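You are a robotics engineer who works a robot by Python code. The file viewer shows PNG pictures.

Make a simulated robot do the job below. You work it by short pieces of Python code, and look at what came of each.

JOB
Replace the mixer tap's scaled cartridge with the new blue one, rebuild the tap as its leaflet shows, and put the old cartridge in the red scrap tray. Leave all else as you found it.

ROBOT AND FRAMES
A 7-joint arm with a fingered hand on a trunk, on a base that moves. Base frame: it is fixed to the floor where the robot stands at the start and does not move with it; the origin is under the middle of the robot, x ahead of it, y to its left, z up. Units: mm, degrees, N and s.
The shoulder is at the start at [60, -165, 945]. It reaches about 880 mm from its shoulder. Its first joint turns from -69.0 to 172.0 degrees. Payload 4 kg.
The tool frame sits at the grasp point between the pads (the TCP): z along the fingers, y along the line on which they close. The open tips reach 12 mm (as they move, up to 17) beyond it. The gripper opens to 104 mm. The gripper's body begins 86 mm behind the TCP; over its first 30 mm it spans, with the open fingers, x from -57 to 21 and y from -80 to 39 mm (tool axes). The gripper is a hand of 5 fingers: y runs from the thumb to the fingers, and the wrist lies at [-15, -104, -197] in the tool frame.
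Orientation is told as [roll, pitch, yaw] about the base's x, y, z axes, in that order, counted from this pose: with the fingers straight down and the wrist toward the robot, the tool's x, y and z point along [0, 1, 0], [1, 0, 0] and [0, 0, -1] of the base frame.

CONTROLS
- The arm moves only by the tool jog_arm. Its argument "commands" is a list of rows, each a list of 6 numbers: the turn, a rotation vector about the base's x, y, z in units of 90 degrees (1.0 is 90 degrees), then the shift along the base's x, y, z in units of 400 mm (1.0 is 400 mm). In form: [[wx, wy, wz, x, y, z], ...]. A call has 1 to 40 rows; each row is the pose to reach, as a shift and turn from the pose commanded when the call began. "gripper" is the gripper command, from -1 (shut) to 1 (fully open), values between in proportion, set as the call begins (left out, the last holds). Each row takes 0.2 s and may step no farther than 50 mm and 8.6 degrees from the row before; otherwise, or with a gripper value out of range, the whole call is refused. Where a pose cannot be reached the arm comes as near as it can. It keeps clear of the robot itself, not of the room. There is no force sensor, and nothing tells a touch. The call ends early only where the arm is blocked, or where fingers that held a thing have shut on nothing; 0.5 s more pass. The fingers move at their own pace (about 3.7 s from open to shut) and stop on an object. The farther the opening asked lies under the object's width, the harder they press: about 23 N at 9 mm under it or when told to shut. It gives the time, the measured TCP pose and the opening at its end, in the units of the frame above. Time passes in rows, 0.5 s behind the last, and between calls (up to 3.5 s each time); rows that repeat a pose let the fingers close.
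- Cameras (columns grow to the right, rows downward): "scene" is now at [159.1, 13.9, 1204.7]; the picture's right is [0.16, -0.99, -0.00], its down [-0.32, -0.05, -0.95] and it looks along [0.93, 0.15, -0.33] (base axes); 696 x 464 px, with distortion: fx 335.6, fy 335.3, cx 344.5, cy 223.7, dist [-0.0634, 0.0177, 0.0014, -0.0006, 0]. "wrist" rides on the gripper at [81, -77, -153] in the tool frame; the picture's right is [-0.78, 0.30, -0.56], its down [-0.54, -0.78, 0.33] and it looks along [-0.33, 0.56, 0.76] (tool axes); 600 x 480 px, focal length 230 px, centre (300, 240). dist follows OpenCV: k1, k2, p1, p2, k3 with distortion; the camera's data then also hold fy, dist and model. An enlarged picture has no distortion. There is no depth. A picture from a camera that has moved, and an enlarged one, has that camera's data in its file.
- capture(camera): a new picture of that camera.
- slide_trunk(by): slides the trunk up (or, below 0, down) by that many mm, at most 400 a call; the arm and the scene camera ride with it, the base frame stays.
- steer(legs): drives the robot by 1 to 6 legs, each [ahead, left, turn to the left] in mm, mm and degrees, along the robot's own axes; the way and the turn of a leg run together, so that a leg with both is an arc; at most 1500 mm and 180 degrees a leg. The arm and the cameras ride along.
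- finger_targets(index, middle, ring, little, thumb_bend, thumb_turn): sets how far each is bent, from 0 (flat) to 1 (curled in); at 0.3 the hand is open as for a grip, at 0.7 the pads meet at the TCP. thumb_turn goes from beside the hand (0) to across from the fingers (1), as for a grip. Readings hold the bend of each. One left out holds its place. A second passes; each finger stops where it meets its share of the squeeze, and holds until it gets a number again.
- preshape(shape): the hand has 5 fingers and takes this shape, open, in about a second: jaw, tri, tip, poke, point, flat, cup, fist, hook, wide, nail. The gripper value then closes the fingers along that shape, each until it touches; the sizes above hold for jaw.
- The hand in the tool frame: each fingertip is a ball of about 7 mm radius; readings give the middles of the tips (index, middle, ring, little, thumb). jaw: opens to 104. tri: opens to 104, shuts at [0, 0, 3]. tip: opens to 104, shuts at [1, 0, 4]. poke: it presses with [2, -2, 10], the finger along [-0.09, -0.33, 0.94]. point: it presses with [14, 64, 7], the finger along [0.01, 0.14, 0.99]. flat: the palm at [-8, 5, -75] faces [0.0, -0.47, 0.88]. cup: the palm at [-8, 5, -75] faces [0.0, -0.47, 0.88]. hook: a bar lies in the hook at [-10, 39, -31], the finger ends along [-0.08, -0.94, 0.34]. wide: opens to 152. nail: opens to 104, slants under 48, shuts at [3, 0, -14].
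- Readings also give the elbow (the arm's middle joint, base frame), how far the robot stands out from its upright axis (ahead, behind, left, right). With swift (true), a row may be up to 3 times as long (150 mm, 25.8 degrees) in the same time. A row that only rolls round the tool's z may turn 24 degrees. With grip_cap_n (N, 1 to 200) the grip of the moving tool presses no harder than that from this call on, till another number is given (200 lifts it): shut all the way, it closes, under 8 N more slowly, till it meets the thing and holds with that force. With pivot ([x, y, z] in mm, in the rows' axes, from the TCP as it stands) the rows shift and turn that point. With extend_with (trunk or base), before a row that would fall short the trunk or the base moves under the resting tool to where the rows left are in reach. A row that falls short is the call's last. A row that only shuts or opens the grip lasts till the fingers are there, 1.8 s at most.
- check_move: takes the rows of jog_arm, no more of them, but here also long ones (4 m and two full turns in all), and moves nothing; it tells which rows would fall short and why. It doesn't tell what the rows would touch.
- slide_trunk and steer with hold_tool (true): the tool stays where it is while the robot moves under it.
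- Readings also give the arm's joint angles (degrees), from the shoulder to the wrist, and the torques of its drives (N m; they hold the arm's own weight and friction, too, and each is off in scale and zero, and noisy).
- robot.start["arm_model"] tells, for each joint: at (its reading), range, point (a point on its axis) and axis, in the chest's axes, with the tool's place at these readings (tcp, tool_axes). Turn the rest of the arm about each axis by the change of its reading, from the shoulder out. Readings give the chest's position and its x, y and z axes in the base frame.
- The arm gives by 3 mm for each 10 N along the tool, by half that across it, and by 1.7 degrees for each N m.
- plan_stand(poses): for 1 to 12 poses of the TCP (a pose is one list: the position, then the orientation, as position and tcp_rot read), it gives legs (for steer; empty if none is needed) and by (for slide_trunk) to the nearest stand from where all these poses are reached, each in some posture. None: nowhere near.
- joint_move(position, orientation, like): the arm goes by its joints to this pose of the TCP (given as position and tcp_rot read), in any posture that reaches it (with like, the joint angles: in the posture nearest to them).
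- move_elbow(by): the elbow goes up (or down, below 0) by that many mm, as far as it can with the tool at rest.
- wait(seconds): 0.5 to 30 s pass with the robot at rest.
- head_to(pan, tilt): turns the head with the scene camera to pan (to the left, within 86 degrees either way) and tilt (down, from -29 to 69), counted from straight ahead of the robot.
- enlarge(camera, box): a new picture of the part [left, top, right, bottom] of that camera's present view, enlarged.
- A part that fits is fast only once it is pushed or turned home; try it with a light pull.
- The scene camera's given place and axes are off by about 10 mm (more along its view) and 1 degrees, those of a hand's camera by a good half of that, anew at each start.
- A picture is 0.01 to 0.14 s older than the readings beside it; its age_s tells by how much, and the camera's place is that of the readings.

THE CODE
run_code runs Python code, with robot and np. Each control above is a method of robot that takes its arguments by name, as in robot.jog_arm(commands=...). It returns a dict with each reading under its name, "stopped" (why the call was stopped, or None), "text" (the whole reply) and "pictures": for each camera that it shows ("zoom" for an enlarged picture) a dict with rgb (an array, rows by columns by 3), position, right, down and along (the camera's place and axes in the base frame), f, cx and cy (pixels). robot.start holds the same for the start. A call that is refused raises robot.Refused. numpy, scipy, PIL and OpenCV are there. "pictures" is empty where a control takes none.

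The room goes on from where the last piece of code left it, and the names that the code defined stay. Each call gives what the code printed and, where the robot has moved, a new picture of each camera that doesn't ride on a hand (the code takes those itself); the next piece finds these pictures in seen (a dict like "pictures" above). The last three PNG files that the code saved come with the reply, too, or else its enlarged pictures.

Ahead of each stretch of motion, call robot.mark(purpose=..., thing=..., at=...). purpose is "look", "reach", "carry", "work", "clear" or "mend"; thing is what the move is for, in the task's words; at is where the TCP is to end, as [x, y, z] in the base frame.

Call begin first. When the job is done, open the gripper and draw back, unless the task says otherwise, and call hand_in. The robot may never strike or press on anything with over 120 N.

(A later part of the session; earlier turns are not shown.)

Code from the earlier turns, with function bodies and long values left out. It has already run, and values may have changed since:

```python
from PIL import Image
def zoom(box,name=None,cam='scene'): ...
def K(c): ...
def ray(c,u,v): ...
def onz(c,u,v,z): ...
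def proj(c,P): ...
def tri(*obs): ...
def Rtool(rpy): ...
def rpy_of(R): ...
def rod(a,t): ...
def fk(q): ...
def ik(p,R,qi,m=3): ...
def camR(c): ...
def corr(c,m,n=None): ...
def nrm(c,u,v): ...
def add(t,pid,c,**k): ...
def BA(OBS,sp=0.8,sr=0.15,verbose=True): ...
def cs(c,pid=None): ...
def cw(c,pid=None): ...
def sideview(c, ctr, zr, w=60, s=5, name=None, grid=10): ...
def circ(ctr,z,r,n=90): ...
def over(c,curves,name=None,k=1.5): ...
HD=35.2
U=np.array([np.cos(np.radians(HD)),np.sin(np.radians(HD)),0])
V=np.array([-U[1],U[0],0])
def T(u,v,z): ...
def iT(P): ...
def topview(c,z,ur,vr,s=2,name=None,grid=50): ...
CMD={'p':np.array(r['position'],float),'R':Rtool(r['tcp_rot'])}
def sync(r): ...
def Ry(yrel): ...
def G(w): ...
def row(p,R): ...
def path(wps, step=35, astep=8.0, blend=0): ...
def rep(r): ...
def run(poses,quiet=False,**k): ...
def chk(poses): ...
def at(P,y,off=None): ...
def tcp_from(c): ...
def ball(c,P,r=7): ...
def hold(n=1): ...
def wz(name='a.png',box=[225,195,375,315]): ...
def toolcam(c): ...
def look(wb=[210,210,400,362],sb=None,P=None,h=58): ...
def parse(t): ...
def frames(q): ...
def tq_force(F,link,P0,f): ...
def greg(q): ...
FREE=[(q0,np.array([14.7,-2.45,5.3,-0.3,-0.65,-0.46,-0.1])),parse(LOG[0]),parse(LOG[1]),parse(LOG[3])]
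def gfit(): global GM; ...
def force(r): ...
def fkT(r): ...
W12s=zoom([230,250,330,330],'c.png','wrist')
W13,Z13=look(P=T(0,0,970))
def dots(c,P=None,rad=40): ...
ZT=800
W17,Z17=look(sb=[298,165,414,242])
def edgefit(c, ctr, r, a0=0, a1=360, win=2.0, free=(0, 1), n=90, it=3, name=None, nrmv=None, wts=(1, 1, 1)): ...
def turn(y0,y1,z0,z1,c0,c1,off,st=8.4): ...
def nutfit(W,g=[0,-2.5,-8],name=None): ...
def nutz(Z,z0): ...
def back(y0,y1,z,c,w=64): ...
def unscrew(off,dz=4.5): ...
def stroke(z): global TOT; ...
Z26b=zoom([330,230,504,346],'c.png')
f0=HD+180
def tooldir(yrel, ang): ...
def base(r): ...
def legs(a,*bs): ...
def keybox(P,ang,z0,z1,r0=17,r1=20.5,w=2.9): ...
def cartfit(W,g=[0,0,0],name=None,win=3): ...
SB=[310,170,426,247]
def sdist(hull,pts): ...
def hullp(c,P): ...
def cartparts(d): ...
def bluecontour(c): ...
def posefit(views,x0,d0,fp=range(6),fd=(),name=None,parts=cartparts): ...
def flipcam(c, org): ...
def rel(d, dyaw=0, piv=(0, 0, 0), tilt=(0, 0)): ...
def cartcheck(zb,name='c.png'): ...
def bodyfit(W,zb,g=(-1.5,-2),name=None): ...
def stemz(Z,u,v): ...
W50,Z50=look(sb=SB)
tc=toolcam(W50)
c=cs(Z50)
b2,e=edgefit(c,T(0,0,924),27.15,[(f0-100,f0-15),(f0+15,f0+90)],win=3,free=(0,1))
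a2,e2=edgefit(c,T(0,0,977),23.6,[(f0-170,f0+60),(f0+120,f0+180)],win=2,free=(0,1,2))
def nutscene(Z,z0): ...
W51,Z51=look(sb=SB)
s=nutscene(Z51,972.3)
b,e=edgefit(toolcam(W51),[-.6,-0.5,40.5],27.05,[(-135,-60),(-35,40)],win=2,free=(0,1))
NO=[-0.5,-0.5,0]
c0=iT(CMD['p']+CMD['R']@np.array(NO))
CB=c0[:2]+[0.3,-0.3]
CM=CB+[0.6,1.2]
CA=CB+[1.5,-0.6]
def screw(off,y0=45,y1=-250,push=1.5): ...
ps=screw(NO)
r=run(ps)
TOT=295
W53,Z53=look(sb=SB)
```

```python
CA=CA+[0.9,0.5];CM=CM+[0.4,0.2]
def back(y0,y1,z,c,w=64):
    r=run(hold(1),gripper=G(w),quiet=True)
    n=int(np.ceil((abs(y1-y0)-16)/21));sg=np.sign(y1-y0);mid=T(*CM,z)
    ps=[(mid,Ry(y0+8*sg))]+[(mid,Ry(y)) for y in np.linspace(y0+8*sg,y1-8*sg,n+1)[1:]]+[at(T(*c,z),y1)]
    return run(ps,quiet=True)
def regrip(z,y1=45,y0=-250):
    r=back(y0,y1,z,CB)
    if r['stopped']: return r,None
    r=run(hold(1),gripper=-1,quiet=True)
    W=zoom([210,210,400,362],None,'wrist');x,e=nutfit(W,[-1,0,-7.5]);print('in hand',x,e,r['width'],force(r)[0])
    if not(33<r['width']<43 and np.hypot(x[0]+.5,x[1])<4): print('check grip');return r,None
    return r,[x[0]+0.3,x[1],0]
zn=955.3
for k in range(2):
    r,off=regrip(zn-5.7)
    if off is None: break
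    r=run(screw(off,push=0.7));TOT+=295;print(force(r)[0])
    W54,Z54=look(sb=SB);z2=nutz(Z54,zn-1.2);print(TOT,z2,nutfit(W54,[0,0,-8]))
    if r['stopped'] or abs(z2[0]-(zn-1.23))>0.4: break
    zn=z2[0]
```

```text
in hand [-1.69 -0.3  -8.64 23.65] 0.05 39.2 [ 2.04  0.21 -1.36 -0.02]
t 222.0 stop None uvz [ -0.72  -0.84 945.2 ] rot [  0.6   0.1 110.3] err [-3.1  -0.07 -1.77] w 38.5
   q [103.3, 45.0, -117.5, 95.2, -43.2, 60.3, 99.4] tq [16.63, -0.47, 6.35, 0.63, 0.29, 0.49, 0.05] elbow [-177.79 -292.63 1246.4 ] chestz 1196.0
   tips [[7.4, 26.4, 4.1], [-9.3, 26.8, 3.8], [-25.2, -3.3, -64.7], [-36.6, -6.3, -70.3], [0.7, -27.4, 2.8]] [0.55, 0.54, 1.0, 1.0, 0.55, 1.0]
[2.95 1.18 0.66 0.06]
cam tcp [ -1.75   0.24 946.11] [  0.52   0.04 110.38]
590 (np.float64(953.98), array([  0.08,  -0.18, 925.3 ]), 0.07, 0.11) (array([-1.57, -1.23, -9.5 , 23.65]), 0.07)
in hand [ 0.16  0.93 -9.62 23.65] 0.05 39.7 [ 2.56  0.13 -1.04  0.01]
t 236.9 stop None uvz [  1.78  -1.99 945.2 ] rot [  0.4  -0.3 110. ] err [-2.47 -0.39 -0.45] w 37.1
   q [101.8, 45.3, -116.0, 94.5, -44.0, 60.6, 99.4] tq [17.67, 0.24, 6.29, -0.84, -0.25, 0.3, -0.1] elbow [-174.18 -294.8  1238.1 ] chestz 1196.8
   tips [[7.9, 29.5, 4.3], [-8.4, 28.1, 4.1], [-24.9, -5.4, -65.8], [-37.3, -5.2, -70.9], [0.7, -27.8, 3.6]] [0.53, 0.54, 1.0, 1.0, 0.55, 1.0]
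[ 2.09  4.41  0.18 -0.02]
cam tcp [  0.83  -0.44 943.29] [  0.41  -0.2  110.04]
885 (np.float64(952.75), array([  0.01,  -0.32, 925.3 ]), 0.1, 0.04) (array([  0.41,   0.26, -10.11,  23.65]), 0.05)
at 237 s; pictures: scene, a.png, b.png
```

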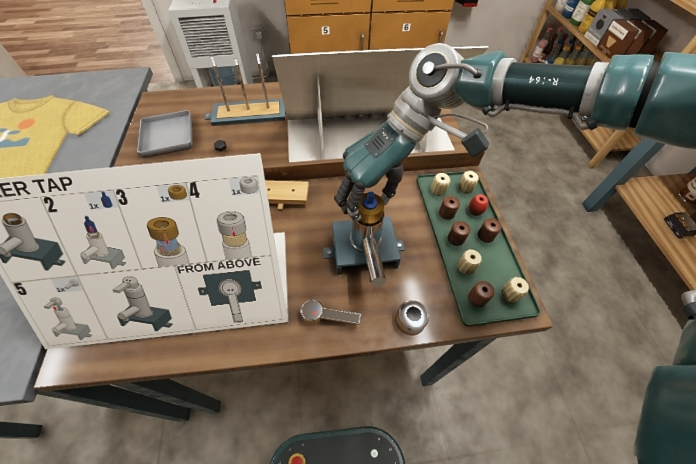

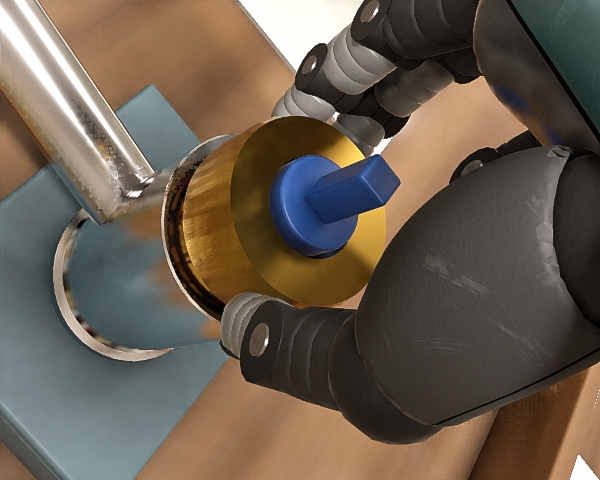

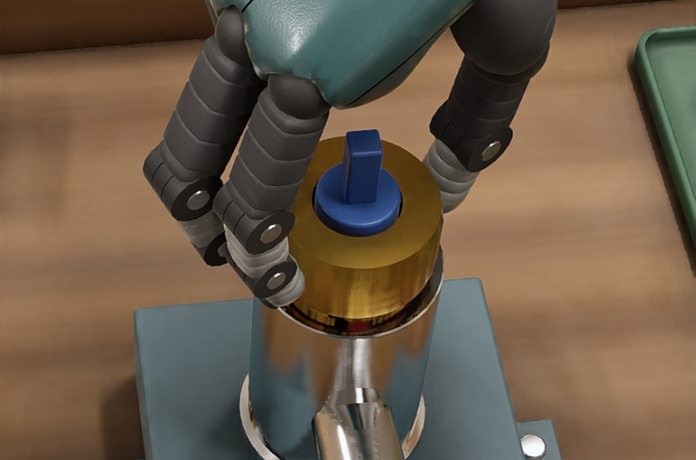

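```python
CA=CA+[0.3,0.4]
r,off=regrip(948.0)
if off is not None:
    r=run(screw(off,45,-140,push=0.7));print(force(r))
    W55,Z55=look(sb=SB);print(nutfit(W55,[0,0,-8]))
    y=-140
    while y>-200 and not r['stopped']:
        r=run(screw(off,y,y-12,push=0),quiet=True);y-=12;f=force(r)[0]
        print(y,f,np.array(r['tcp_rot'])-[0,0,HD+y],r['width'],r['fingertips'][0],r['fingertips'][1],r['fingertips'][4])
        if f[3]>0.4: break
    W56,Z56=look(sb=SB);print(nutfit(W56,[0,0,-8]))
```

```text
in hand [-1.17  1.1  -9.51 23.65] 0.06 40.0 [ 1.04  0.27 -1.61  0.03]
t 248.9 stop None uvz [  1.7    0.15 943.5 ] rot [   0.2   -0.5 -139.9] err [-1.85 -0.01 -1.89] w 37.6
   q [102.8, 19.0, -118.5, 84.6, -63.4, 103.4, 17.7] tq [19.05, 1.09, 5.05, -0.51, -0.51, 1.5, 0.07] elbow [-102.9  -160.79 1257.9 ] chestz 1196.7
   tips [[8.8, 28.0, 4.2], [-9.4, 29.0, 4.2], [-24.6, -3.8, -66.3], [-36.5, -4.4, -71.2], [0.1, -28.3, 3.4]] [0.54, 0.54, 1.0, 1.0, 0.57, 1.0]
(array([ 2.14,  3.75,  0.21, -0.07]), array([-0.28,  1.14, -1.04, -0.07, -0.67,  0.71,  0.14]))
cam tcp [  1.96  -2.6  943.59] [   0.2    -0.43 -139.64]
(array([-2.08,  0.47, -7.89, 23.65]), 0.06)
-152 [0.87 3.99 0.8  0.05] [ 0.1 -0.4  0.2] 37.6 [8.8, 28.0, 4.2] [-9.4, 29.0, 4.2] [0.4, -27.4, 2.9]
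-164 [0.04 3.52 0.69 0.02] [ 0.1 -0.2  0.1] 37.6 [8.8, 28.0, 4.2] [-9.4, 29.0, 4.2] [0.4, -27.4, 2.9]
-176 [1.18 3.69 0.84 0.1 ] [ 0.5 -0.3  0.3] 37.5 [8.8, 28.0, 4.2] [-9.4, 29.0, 4.2] [-2.2, -26.9, 2.2]
-188 [0.84 0.86 0.29 0.21] [ 0.2 -0.3  0.6] 37.7 [8.8, 28.0, 4.2] [-8.6, 28.3, 3.6] [-2.2, -26.9, 2.2]
-200 [-1.72  0.29 -0.87  0.4 ] [0.1 0.  0.8] 38.0 [8.8, 28.0, 4.2] [-9.3, 30.1, 4.0] [-1.1, -27.5, 3.3]
cam tcp [  0.43  -4.   943.23] [   0.1     0.01 -199.02]
(array([-2.79,  0.71, -9.22, 23.65]), 0.09)
at 254 s; pictures: scene, a.png, b.png
```

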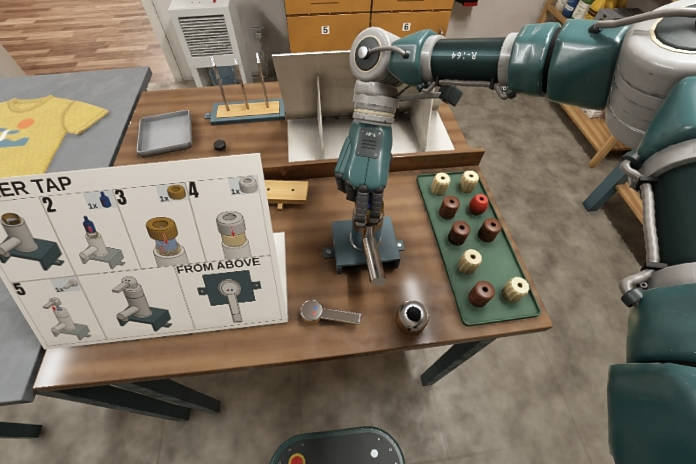

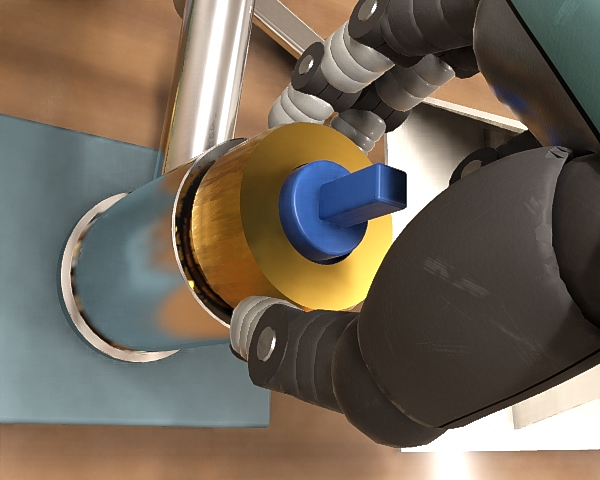

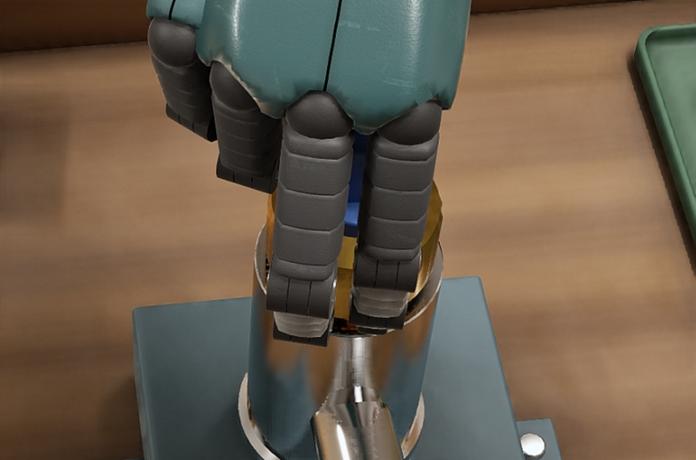

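```python
r=run(screw(off,y,y-15,push=0),quiet=True);y-=15;f=force(r)[0]
print(y,f,np.array(r['tcp_rot'])-[0,0,HD+y],r['width'],r['fingertips'])
W57,Z57=look(sb=SB);print(nutfit(W57,[-2,0,-8]))
def shoulder_gap(W,g):
    tc=toolcam(W);x,e=nutfit(W,g);b,e2=edgefit(tc,np.r_[x[:2],x[2]+27],27.05,[(-75,30)],win=2,free=(2,));return round(b[2]-x[2],2),e,e2
print([shoulder_gap(W,g) for W,g in ((W17,[0,-2.7,-8]),(W54,[0,0,-10]),(W55,[-2,0,-8]),(W56,[-2.5,0,-9]),(W57,[-2.5,0,-9]))])
```

```text
-215 [-4.89 -0.87 -0.99  0.76] [ 0.4 -0.2  1.1] 38.0 [[9.8, 27.9, 4.2], [-7.8, 30.4, 4.5], [-24.6, -3.8, -66.3], [-36.5, -4.4, -71.2], [-2.1, -26.0, 3.2]]
cam tcp [ -1.08  -3.77 943.5 ] [   0.4    -0.05 -213.75]
(array([-3.17,  1.67, -8.59, 23.65]), 0.06)
[(np.float64(26.94), 0.09, 0.07), (np.float64(27.43), 0.06, 0.05), (np.float64(27.12), 0.06, 0.1), (np.float64(26.86), 0.06, 0.05), (np.float64(26.8), 0.05, 0.05)]
at 254 s; pictures: scene, a.png, b.png
```

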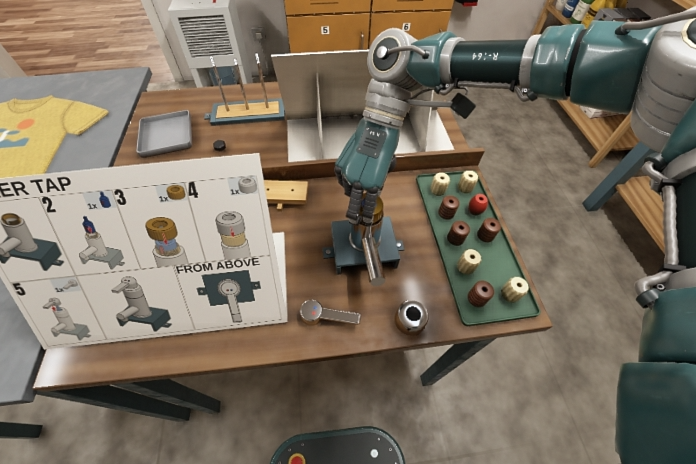

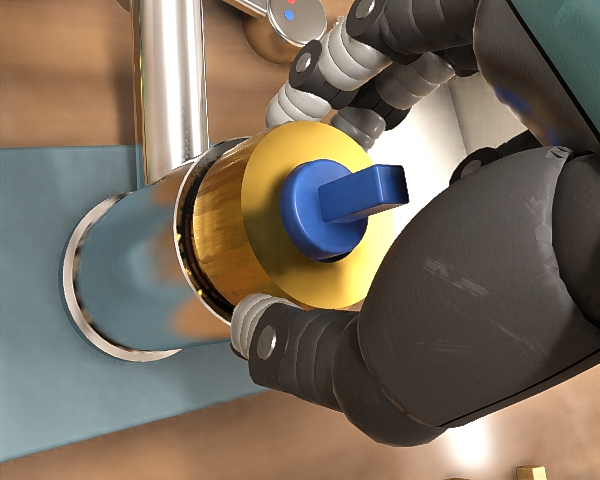

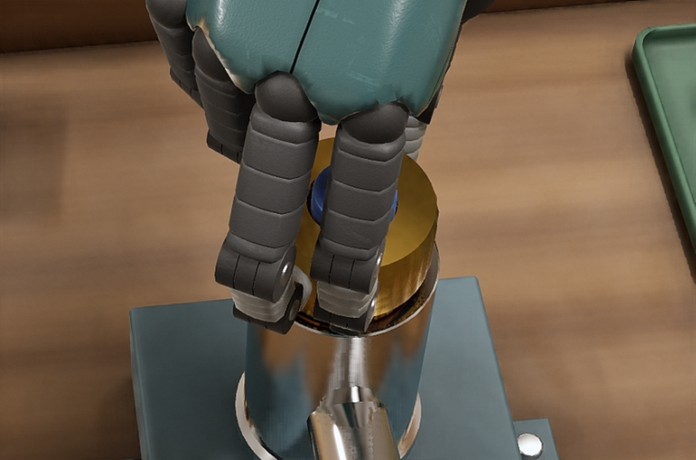

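```python
c=cw(W12s,'w12');h_,e=edgefit(c,T(0,0,958),13.5,win=2,free=(2,3),name='c.png');print('cap hole on tap',iT(h_[:3]),h_[3],e)
h2,e=edgefit(c,h_[:3],h_[3],win=1.5,free=(0,1,3));print(iT(h2[:3]),h2[3],e)
c=cs(Z26b);n_,e=edgefit(c,T(-154,-62,ZT+h_[2]-924.3),h2[3],win=3,free=(0,1,3));print('cap on table',iT(n_[:3]),n_[3],e)
CAP=(*iT(n_[:3])[:2],-60)
p=CMD['p'].copy()
ps=path([(p+[0,0,60],Ry(-199),22),at(T(-80,-35,1015),-135),at(T(*CAP[:2],950),-80),at(T(*CAP[:2],865),CAP[2])+(28,)],blend=1)
chk(ps+[at(T(*CAP[:2],820),CAP[2])])
```

```text
cap hole on tap [  0.     0.   959.74] 13.158849716509716 0.36
[ -0.35   0.06 959.74] 13.441487119934472 0.05
cap on table [-155.    -61.17  835.44] 13.28854674932936 0.08
every row is in reach
fingertips at the last pose, as now bent (base frame): [[754.0, 107.0, 814.0], [748.0, 89.0, 814.0], [710.0, 88.0, 884.0], [704.0, 78.0, 889.0], [699.0, 118.0, 815.0]]
at 254 s; pictures: scene, c.png
```

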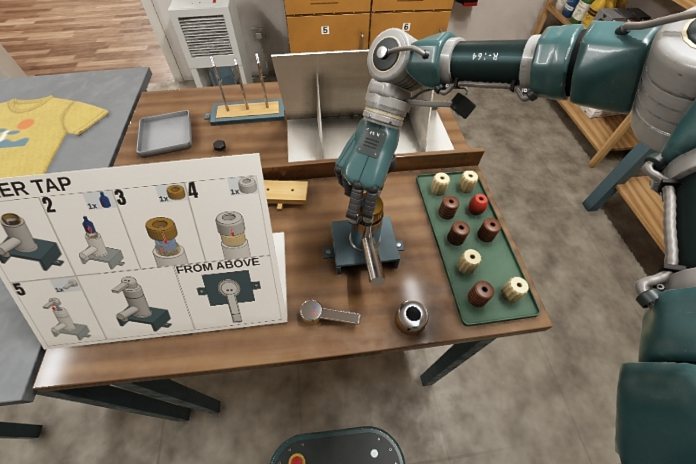

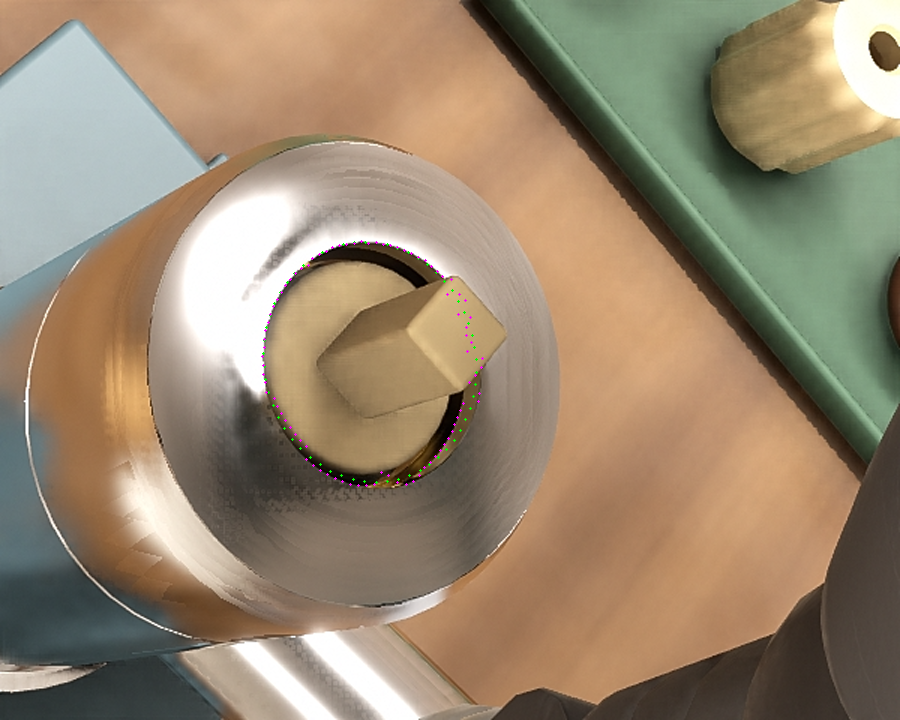

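```python
robot.mark(purpose='clear',thing='brass nut',at=list(p+[0,0,60]))
r=run(hold(1),gripper=G(66),quiet=True)
robot.mark(purpose='reach',thing='chrome cap',at=list(T(*CAP[:2],821)))
r=run(ps,gripper=G(76));FREE.append(parse(r['text']));gfit()
W58,Z58=look(sb=SB)
RH=13.4
def capfit(W,g,name=None,win=3): return edgefit(toolcam(W),g,RH,win=win,free=(0,1,2),name=name)
print(capfit(W58,[0,0,28],'c.png',5));print(nutz(Z58,952))
```

```text
t 262.0 stop None uvz [-154.23  -58.86  861.9 ] rot [  0.    0.1 -60.1] err [-0.91  1.88 -3.1 ] w 75.4
   q [100.3, 29.8, -135.4, 141.1, -121.1, 95.5, -4.4] tq [13.08, -0.53, 3.57, 2.89, -0.25, 0.78, -0.12] elbow [-124.06 -229.81 1235.4 ] chestz 1194.8
   tips [[8.4, 44.4, 3.6], [-8.9, 44.3, 4.1], [-24.5, -6.6, -54.7], [-35.8, -8.9, -61.6], [0.0, -46.1, 3.1]] [0.41, 0.41, 0.95, 0.96, 0.41, 0.99]
cam tcp [-152.31  -59.35  861.24] [  0.03   0.15 -59.74]
(array([-0.78,  0.71, 26.55, 13.4 ]), 0.01)
(np.float64(952.18), array([ -0.47,  -0.92, 925.3 ]), 0.08, 0.27)
at 262 s; pictures: scene, a.png, b.png, c.png
```

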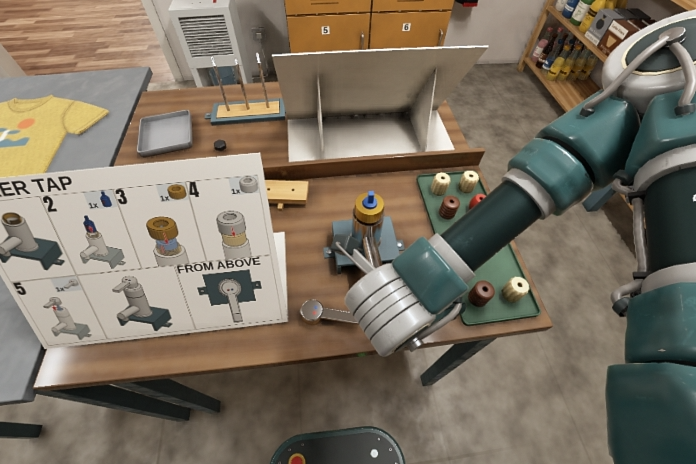

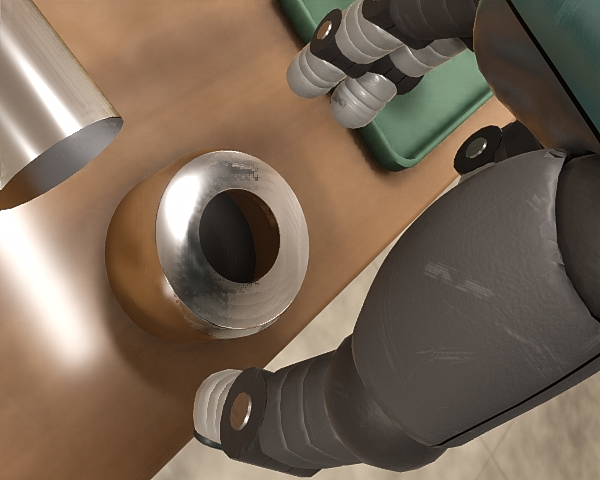

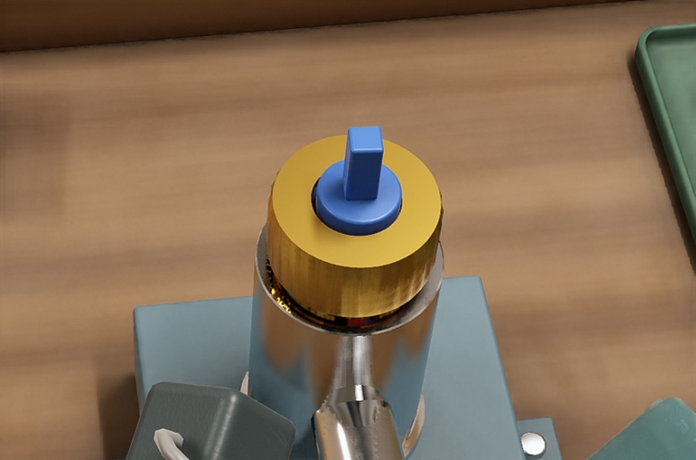

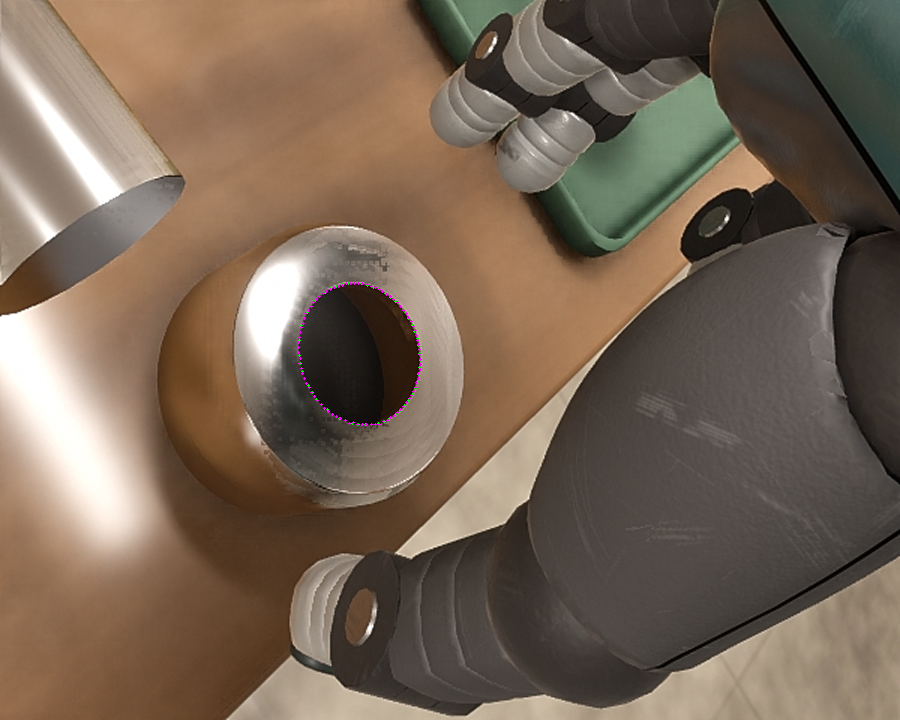

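```python
r=run(path([rel((-0.3,1.0,40))],step=14));print(force(r)[0]);FREE.append(parse(r['text']));gfit()
W59=zoom([210,210,400,362],'c.png','wrist');x,e=capfit(W59,[0,0,-13.5]);print(x,e)
if np.hypot(x[0]+.5,x[1])<3:
    r=run(hold(1),gripper=-1);print(force(r)[0])
W60,Z60=look();print(capfit(W60,[0,0,-13.5]))
```

```text
t 263.1 stop None uvz [-154.17  -60.86  822.  ] rot [ -0.1   0.1 -60.1] err [-0.49  0.97 -3.  ] w 75.4
   q [93.7, 29.2, -137.3, 136.8, -127.2, 95.1, -3.7] tq [13.24, -1.09, 4.01, 3.83, -0.12, 0.85, -0.08] elbow [-119.41 -221.83 1197.8 ] chestz 1193.7
   tips [[8.4, 44.4, 3.6], [-8.9, 44.3, 4.1], [-24.5, -6.6, -54.7], [-35.8, -8.9, -61.6], [0.0, -46.1, 3.1]] [0.41, 0.41, 0.95, 0.96, 0.41, 0.99]
[ 0.19 -0.74 -1.   -0.03]
[ -0.85  -1.26 -14.28  13.4 ] 0.07
t 265.0 stop None uvz [-154.28  -60.66  822.2 ] rot [  0.    0.1 -60.1] err [-0.69  1.07 -2.8 ] w 44.4
   q [93.7, 29.1, -137.3, 136.9, -127.2, 95.1, -3.7] tq [13.4, -0.5, 3.83, 3.58, -0.17, 0.78, -0.09] elbow [-119.41 -221.83 1197.8 ] chestz 1193.8
   tips [[7.5, 30.5, 4.5], [-9.2, 29.4, 4.0], [-24.7, -7.3, -61.7], [-36.1, -6.8, -66.8], [0.4, -32.2, 2.7]] [0.52, 0.52, 0.99, 1.0, 0.55, 1.0]
[-0.14 -0.16  0.29 -0.03]
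cam tcp [-152.23  -60.35  820.53] [  0.05   0.13 -59.74]
(array([ -0.52,  -2.06, -14.87,  13.4 ]), 0.07)
at 265 s; pictures: scene, c.png, a.png, b.png
```

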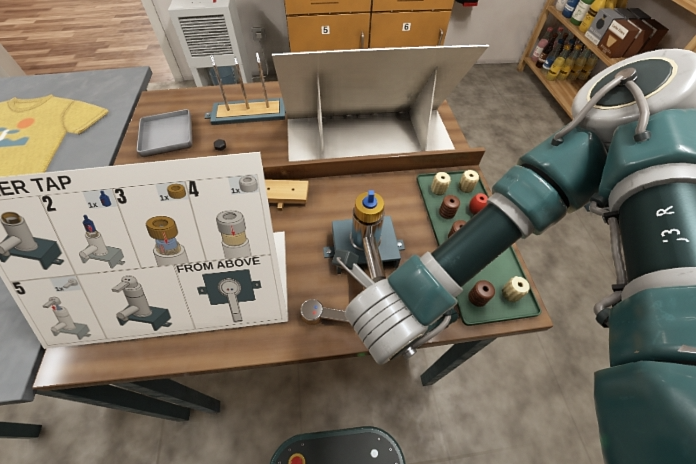

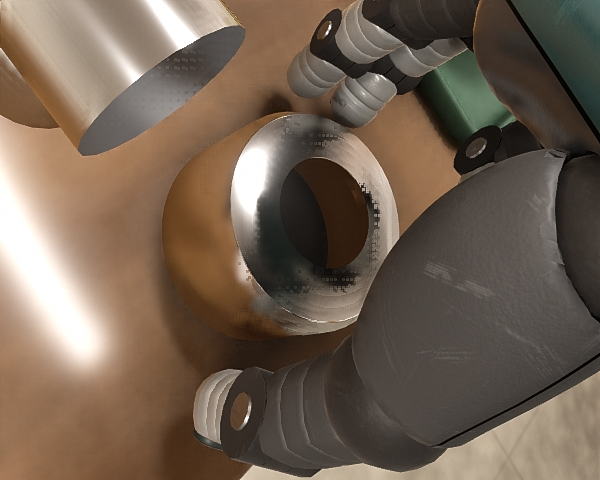

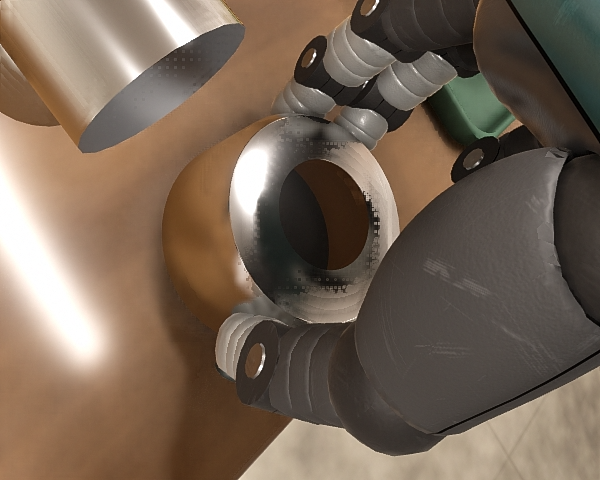

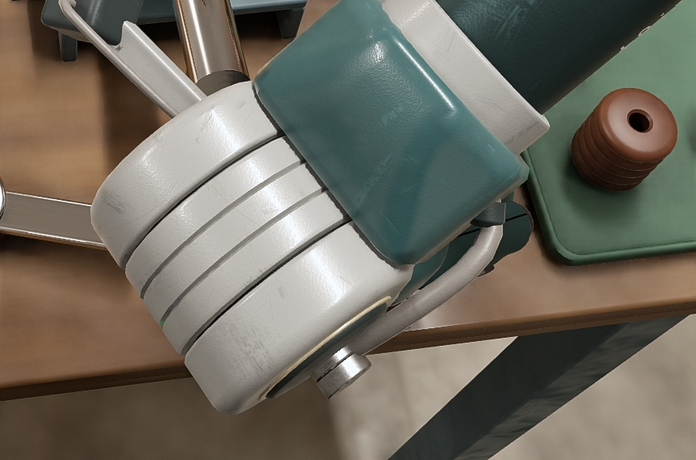

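```python
p=CMD['p'].copy();KO=[-0.7,-1.9,0]
ps=path([(p+[0,0,20],Ry(-60),10),(p+[0,0,115],Ry(-66)),at(T(-70,-35,1018),-70,KO),at(T(0,-1.5,1021),-72,KO)+(28,),at(T(0,-1.5,1005),-72,KO)+(8,),at(T(0,-1.5,981),-72,KO)+(8,)],blend=1)
chk(ps)
robot.mark(purpose='carry',thing='chrome cap',at=list(T(0,0,945)))
r=run(ps);print(force(r)[0]);FREE.append(parse(r['text']));gfit()
W61,Z61=look(sb=SB);x,e=capfit(W61,[-0.7,-1.9,-14.5]);print(x,e)
print(edgefit(toolcam(W61),[-0.7,-1.9,55],27.05,[(-130,50)],win=3,free=(0,1,2),name='c.png'))
```

```text
every row is in reach
fingertips at the last pose, as now bent (base frame): [[847.0, 236.0, 975.0], [837.0, 221.0, 975.0], [797.0, 230.0, 1040.0], [791.0, 222.0, 1046.0], [792.0, 265.0, 976.0]]
t 268.9 stop None uvz [  1.85  -4.49 979.4 ] rot [  0.1   0.  -71.6] err [ 1.29 -0.8  -1.6 ] w 43.8
   q [111.1, 24.6, -117.6, 111.5, -95.3, 99.5, -27.0] tq [16.63, -0.14, 6.03, -0.29, -0.51, 0.67, -0.08] elbow [-125.82 -195.89 1302.2 ] chestz 1195.0
   tips [[8.5, 30.3, 3.4], [-9.2, 29.4, 4.0], [-24.9, -4.7, -65.5], [-36.8, -4.9, -71.2], [0.4, -32.2, 2.7]] [0.52, 0.52, 1.0, 1.0, 0.55, 1.0]
[-0.33  0.37  0.8  -0.03]
cam tcp [  2.21  -5.01 977.92] [ -0.02   0.07 -71.57]
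[ -0.45  -2.14 -15.08  13.4 ] 0.08
(array([ 0.51, -5.61, 50.35, 27.05]), 0.14)
at 269 s; pictures: scene, a.png, b.png, c.png
```

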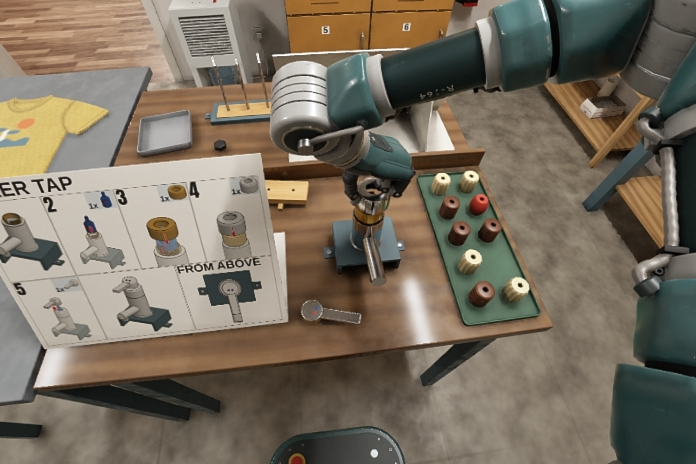

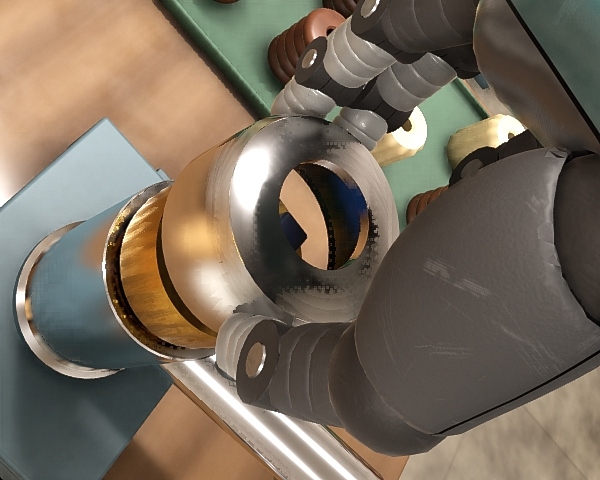

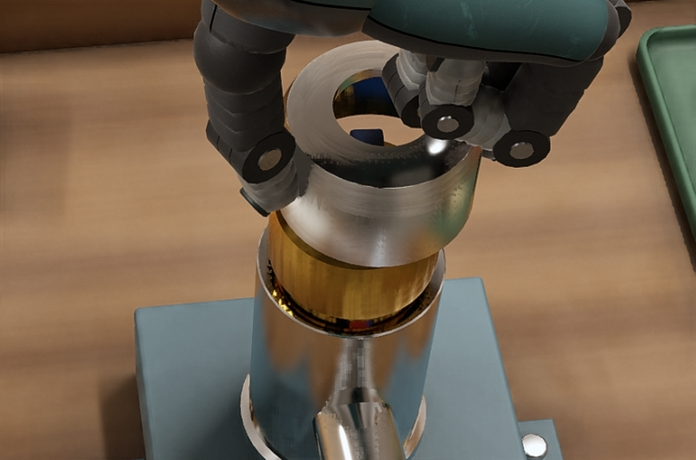

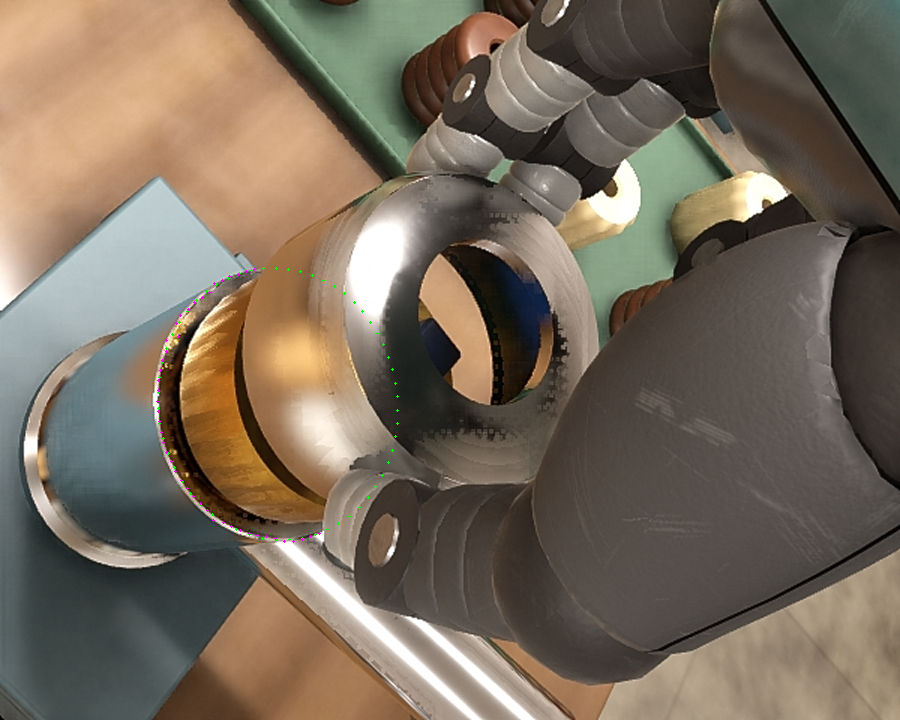

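```python
def capcheck(W,Z,zb):
    tc=toolcam(W)
    b,e=edgefit(tc,[-0.7,-3,zb],27.3,[(-125,45)],win=2.5,free=(0,1,3));k,e2=edgefit(tc,[-0.6,-2,20.4],27.3,[(-75,20)],win=2,free=(0,1))
    print('wrist: body',b,e,'cap rim',k,e2)
    c=cs(Z);b2,e=edgefit(c,T(0,0,924),27.15,[(f0-90,f0-15),(f0+15,f0+90)],win=2.5,free=(0,1))
    a2,e2=edgefit(c,T(0,-2,924+zb-20.4),27.3,[(f0-55,f0+75)],win=3,free=(0,1));d=iT(b2[:3])-iT(a2[:3]);print('scene: body-cap uv',d,e,e2,'tool',CMD['R'].T@(b2[:3]-a2[:3]))
    return b[:2]-k[:2],(CMD['R'].T@(b2[:3]-a2[:3]))[:2]
d1,d2=capcheck(W61,Z61,54.3);print(d1,d2)
if np.linalg.norm(d1-d2)<2:
    d=(d1+d2)/2
    r=run(path([rel((d[0],d[1],4))],step=2.5));print(force(r)[0])
    W62,Z62=look(sb=SB);print(capcheck(W62,Z62,50.3))
```

```text
wrist: body [-1.   -4.16 54.3  27.49] 0.11 cap rim [-0.65 -3.77 20.4  27.3 ] 0.19
scene: body-cap uv [  1.08   3.61 -33.9 ] 0.08 0.07 tool [ 2.15 -3.1  33.9 ]
[-0.36 -0.39] [ 2.15 -3.1 ]
at 269 s; pictures: none, as the robot has not moved
```

```python
for W,n in ((W59,None),(W60,'a.png'),(W61,'b.png')):
    tc=toolcam(W);h,_=capfit(W,[-0.7,-1.9,-14.5])
    print(h,edgefit(tc,[h[0],h[1],20.4],27.3,[(-75,20)],win=2,free=(2,),name=n),edgefit(tc,[h[0],h[1],20.4],27.3,[(-75,20)],win=2,free=(0,1)))
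tc=toolcam(W58);print(edgefit(tc,[-0.78,0.71,61.5],27.3,[(-125,30)],win=2,free=(2,3)))
c=cs(Z61)
a2,e2=edgefit(c,T(0,-3,957.9),27.3,[(f0-55,f0+75)],win=3,free=(0,1,3));print(iT(a2[:3]),a2[3],e2)
a3,e2=edgefit(c,T(0,-3,993),RH,[(f0-190,f0+30)],win=2.5,free=(0,1),name='c.png');print(iT(a3[:3]),e2)
b2,e=edgefit(c,T(0,0,924),27.15,[(f0-90,f0-15),(f0+15,f0+90)],win=2.5,free=(0,1));print(iT(b2[:3]))
```

```text
[ -0.87  -1.25 -14.25  13.4 ] (array([-0.87, -1.25, 19.38, 27.3 ]), 0.05) (array([-1.12, -0.71, 20.4 , 27.3 ]), 0.04)
[ -0.51  -2.06 -14.88  13.4 ] (array([-0.51, -2.06, 17.88, 27.3 ]), 0.05) (array([-1.36, -1.14, 20.4 , 27.3 ]), 0.04)
[ -0.45  -2.14 -15.08  13.4 ] (array([-0.45, -2.14, 17.85, 27.3 ]), 0.06) (array([-1.36, -1.25, 20.4 , 27.3 ]), 0.05)
(array([-0.78,  0.71, 60.08, 27.38]), 0.05)
[ -0.14  -4.32 957.9 ] 27.515562665329078 0.07
[ -1.34  -3.81 993.  ] 0.06
[  0.69  -0.74 924.  ]
at 269 s; pictures: a.png, b.png, c.png
```

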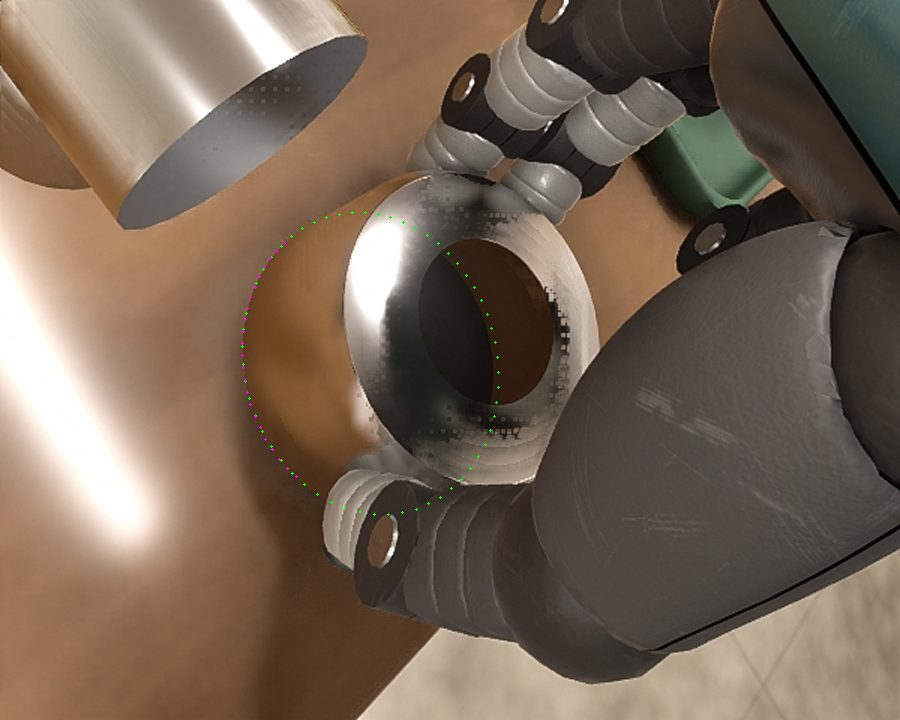

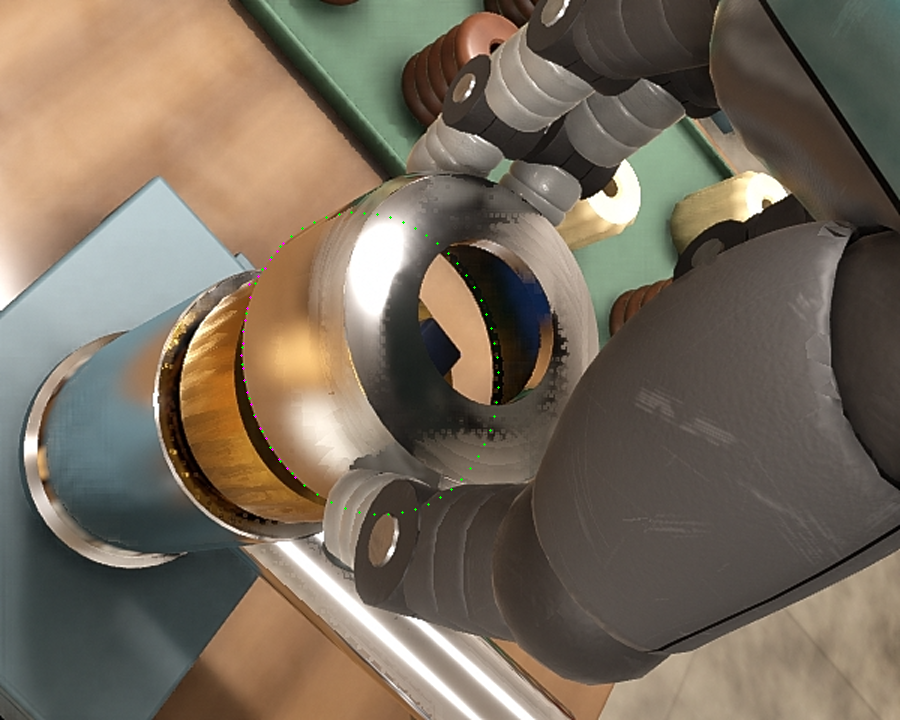

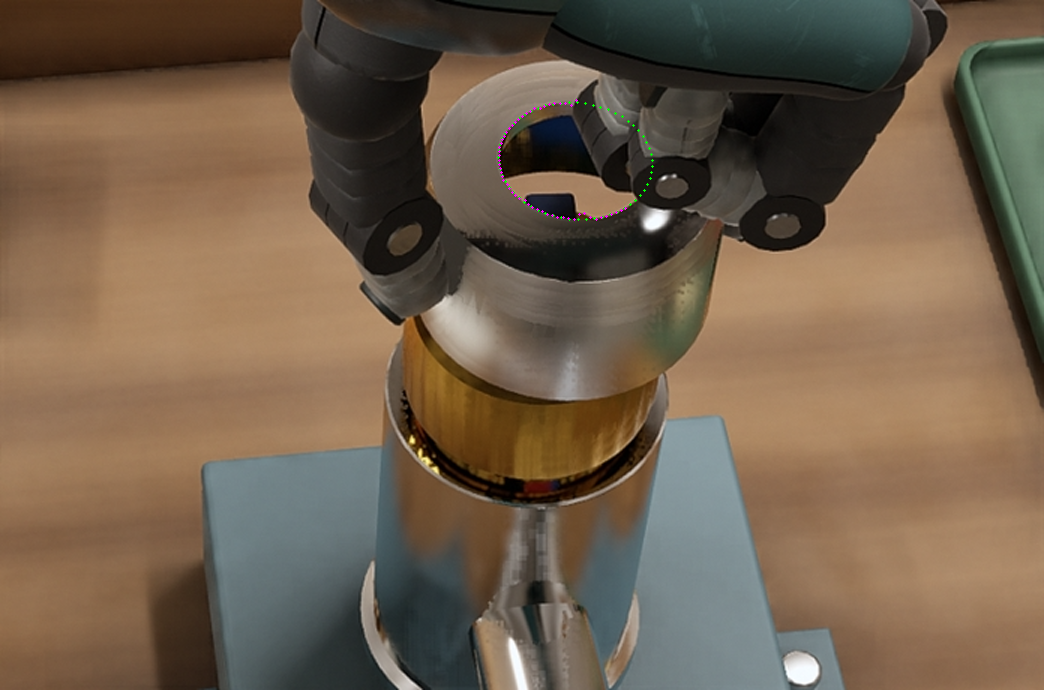

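```python
LAT=np.array([0.69,0.72,0]);LAT/=np.linalg.norm(LAT)
def fuse(dtool,dv):
    l=CMD['R']@LAT;a=np.dot(dtool[:2],LAT[:2]);cam=iT(robot.capture(camera='scene')['pictures']['scene']['position']);s=np.array([cam[1],-cam[0]]);s/=np.linalg.norm(s)
    d=np.linalg.solve([[l@U,l@V],s],[a,np.dot(dv[:2],s)]);return (CMD['R'].T@(d[0]*U+d[1]*V))[:2]
def capcheck(W,Z,zb,g=(-1,-3)):
    tc=toolcam(W)
    b,e=edgefit(tc,[g[0],g[1],zb],27.4,[(-125,45)],win=2,free=(0,1,3));k,e2=edgefit(tc,[-1,-1.5,19.2],27.3,[(-75,20)],win=1,free=(0,1))
    print('wrist: body',b,e,'cap rim',k,e2)
    c=cs(Z);b2,e=edgefit(c,T(0,0,924),27.15,[(f0-90,f0-15),(f0+15,f0+90)],win=2.5,free=(0,1))
    a2,e2=edgefit(c,T(0,-2,924+zb-19.2),27.4,[(f0-55,f0+75)],win=3,free=(0,1));d=iT(b2[:3])-iT(a2[:3]);print('scene: body-cap uv',d,e,e2)
    return fuse(b-k,d)
d=capcheck(W61,Z61,54.3,(-1,-4));print(d)
r=run(path([rel((d[0],d[1],5))],step=2.5));print(force(r)[0])
W62,Z62=look(sb=SB);d=capcheck(W62,Z62,49.3,(-1,-1.5));print(d)
```

```text
wrist: body [-1.02 -4.18 54.3  27.49] 0.09 cap rim [-1.01 -1.75 19.2  27.3 ] 0.03
scene: body-cap uv [  1.81   3.33 -35.1 ] 0.08 0.07
[ 1.2  -3.59]
t 269.9 stop None uvz [  1.61  -0.15 974.2 ] rot [  0.1   0.  -71.6] err [ 0.75 -0.51 -1.8 ] w 43.8
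   q [110.5, 23.8, -117.6, 111.2, -95.5, 99.3, -26.4] tq [17.36, -0.59, 6.41, -0.58, -0.41, 0.77, -0.15] elbow [-122.38 -190.49 1296.  ] chestz 1195.0
   tips [[8.5, 30.3, 3.4], [-9.2, 29.4, 4.0], [-24.9, -4.7, -65.5], [-36.8, -4.9, -71.2], [0.4, -32.2, 2.7]] [0.52, 0.52, 1.0, 1.0, 0.55, 1.0]
[ 0.09 -0.4  -0.98 -0.06]
cam tcp [  2.27  -0.83 972.96] [ -0.02   0.03 -71.61]
wrist: body [-2.11 -0.48 49.3  27.3 ] 0.09 cap rim [-0.86 -1.58 19.2  27.3 ] 0.09
scene: body-cap uv [  2.15  -0.58 -30.1 ] 0.12 0.06
[-0.08 -0.02]
at 270 s; pictures: scene, a.png, b.png
```

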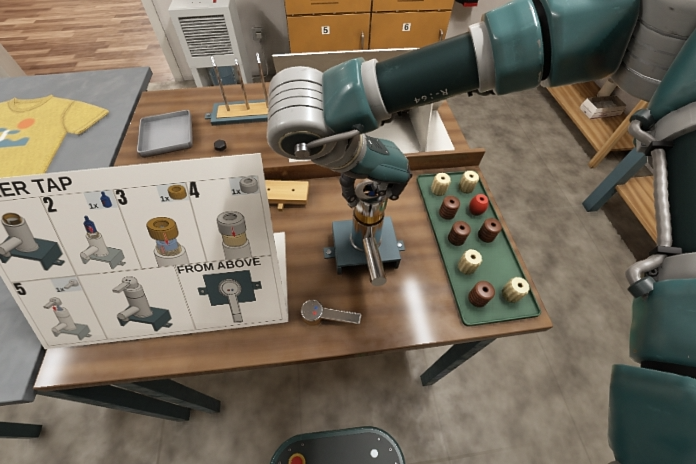

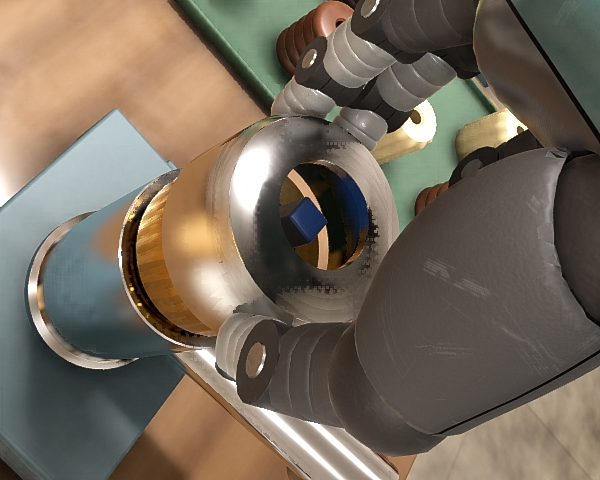

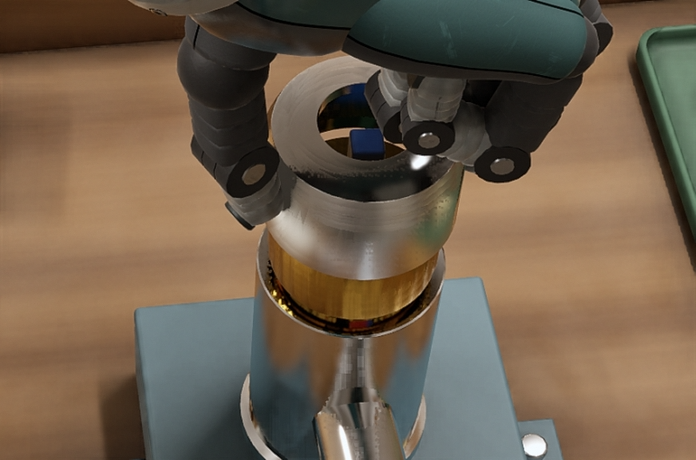

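```python
robot.mark(purpose='work',thing='chrome cap',at=list(T(0,0,945)))
r=run(path([rel((0,0,12))],step=3));f=force(r)[0];print(f)
if f[2]<6:
    r=run(path([rel((0,0,19))],step=3));f=force(r)[0];print(f)
W63,Z63=look(sb=SB);print(capfit(W63,[-0.7,-1.9,-14.5]))
Image.fromarray(np.vstack([W13['rgb'][90:360,130:420],W63['rgb'][90:360,130:420]])).resize((580,1080),Image.BICUBIC).save('c.png')
```

```text
t 271.1 stop None uvz [  1.25  -1.   961.3 ] rot [  0.    0.  -71.6] err [ 0.95 -1.41 -2.7 ] w 43.7
   q [109.3, 23.6, -118.3, 111.1, -96.6, 98.6, -25.7] tq [16.9, 0.3, 5.91, -0.05, -0.57, 0.67, -0.06] elbow [-118.97 -188.61 1291.8 ] chestz 1195.1
   tips [[8.4, 29.8, 3.7], [-7.9, 29.9, 4.5], [-24.9, -4.7, -65.5], [-36.8, -4.9, -71.2], [-2.2, -32.5, 2.9]] [0.52, 0.52, 1.0, 1.0, 0.57, 1.0]
[-0.49  0.67  0.92 -0.03]
t 272.8 stop None uvz [  1.52  -0.1  946.8 ] rot [  0.3   0.  -71.8] err [ 0.65 -0.51  1.8 ] w 43.4
   q [107.3, 23.1, -119.3, 110.5, -98.4, 97.5, -24.7] tq [13.05, -1.69, 4.36, 0.75, 0.11, -0.13, -0.26] elbow [-115.73 -186.61 1280.4 ] chestz 1196.5
   tips [[7.6, 31.3, 3.5], [-7.7, 30.3, 3.7], [-24.9, -4.7, -65.5], [-36.8, -4.9, -71.2], [-1.3, -31.9, 2.9]] [0.52, 0.52, 1.0, 1.0, 0.57, 1.0]
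[-0.02 -0.81  8.67 -0.13]
cam tcp [  2.68  -2.01 944.96] [  0.17  -0.09 -71.73]
(array([-4.98,  1.38, -9.91, 13.4 ]), 0.32)
at 273 s; pictures: scene, a.png, b.png, c.png
```

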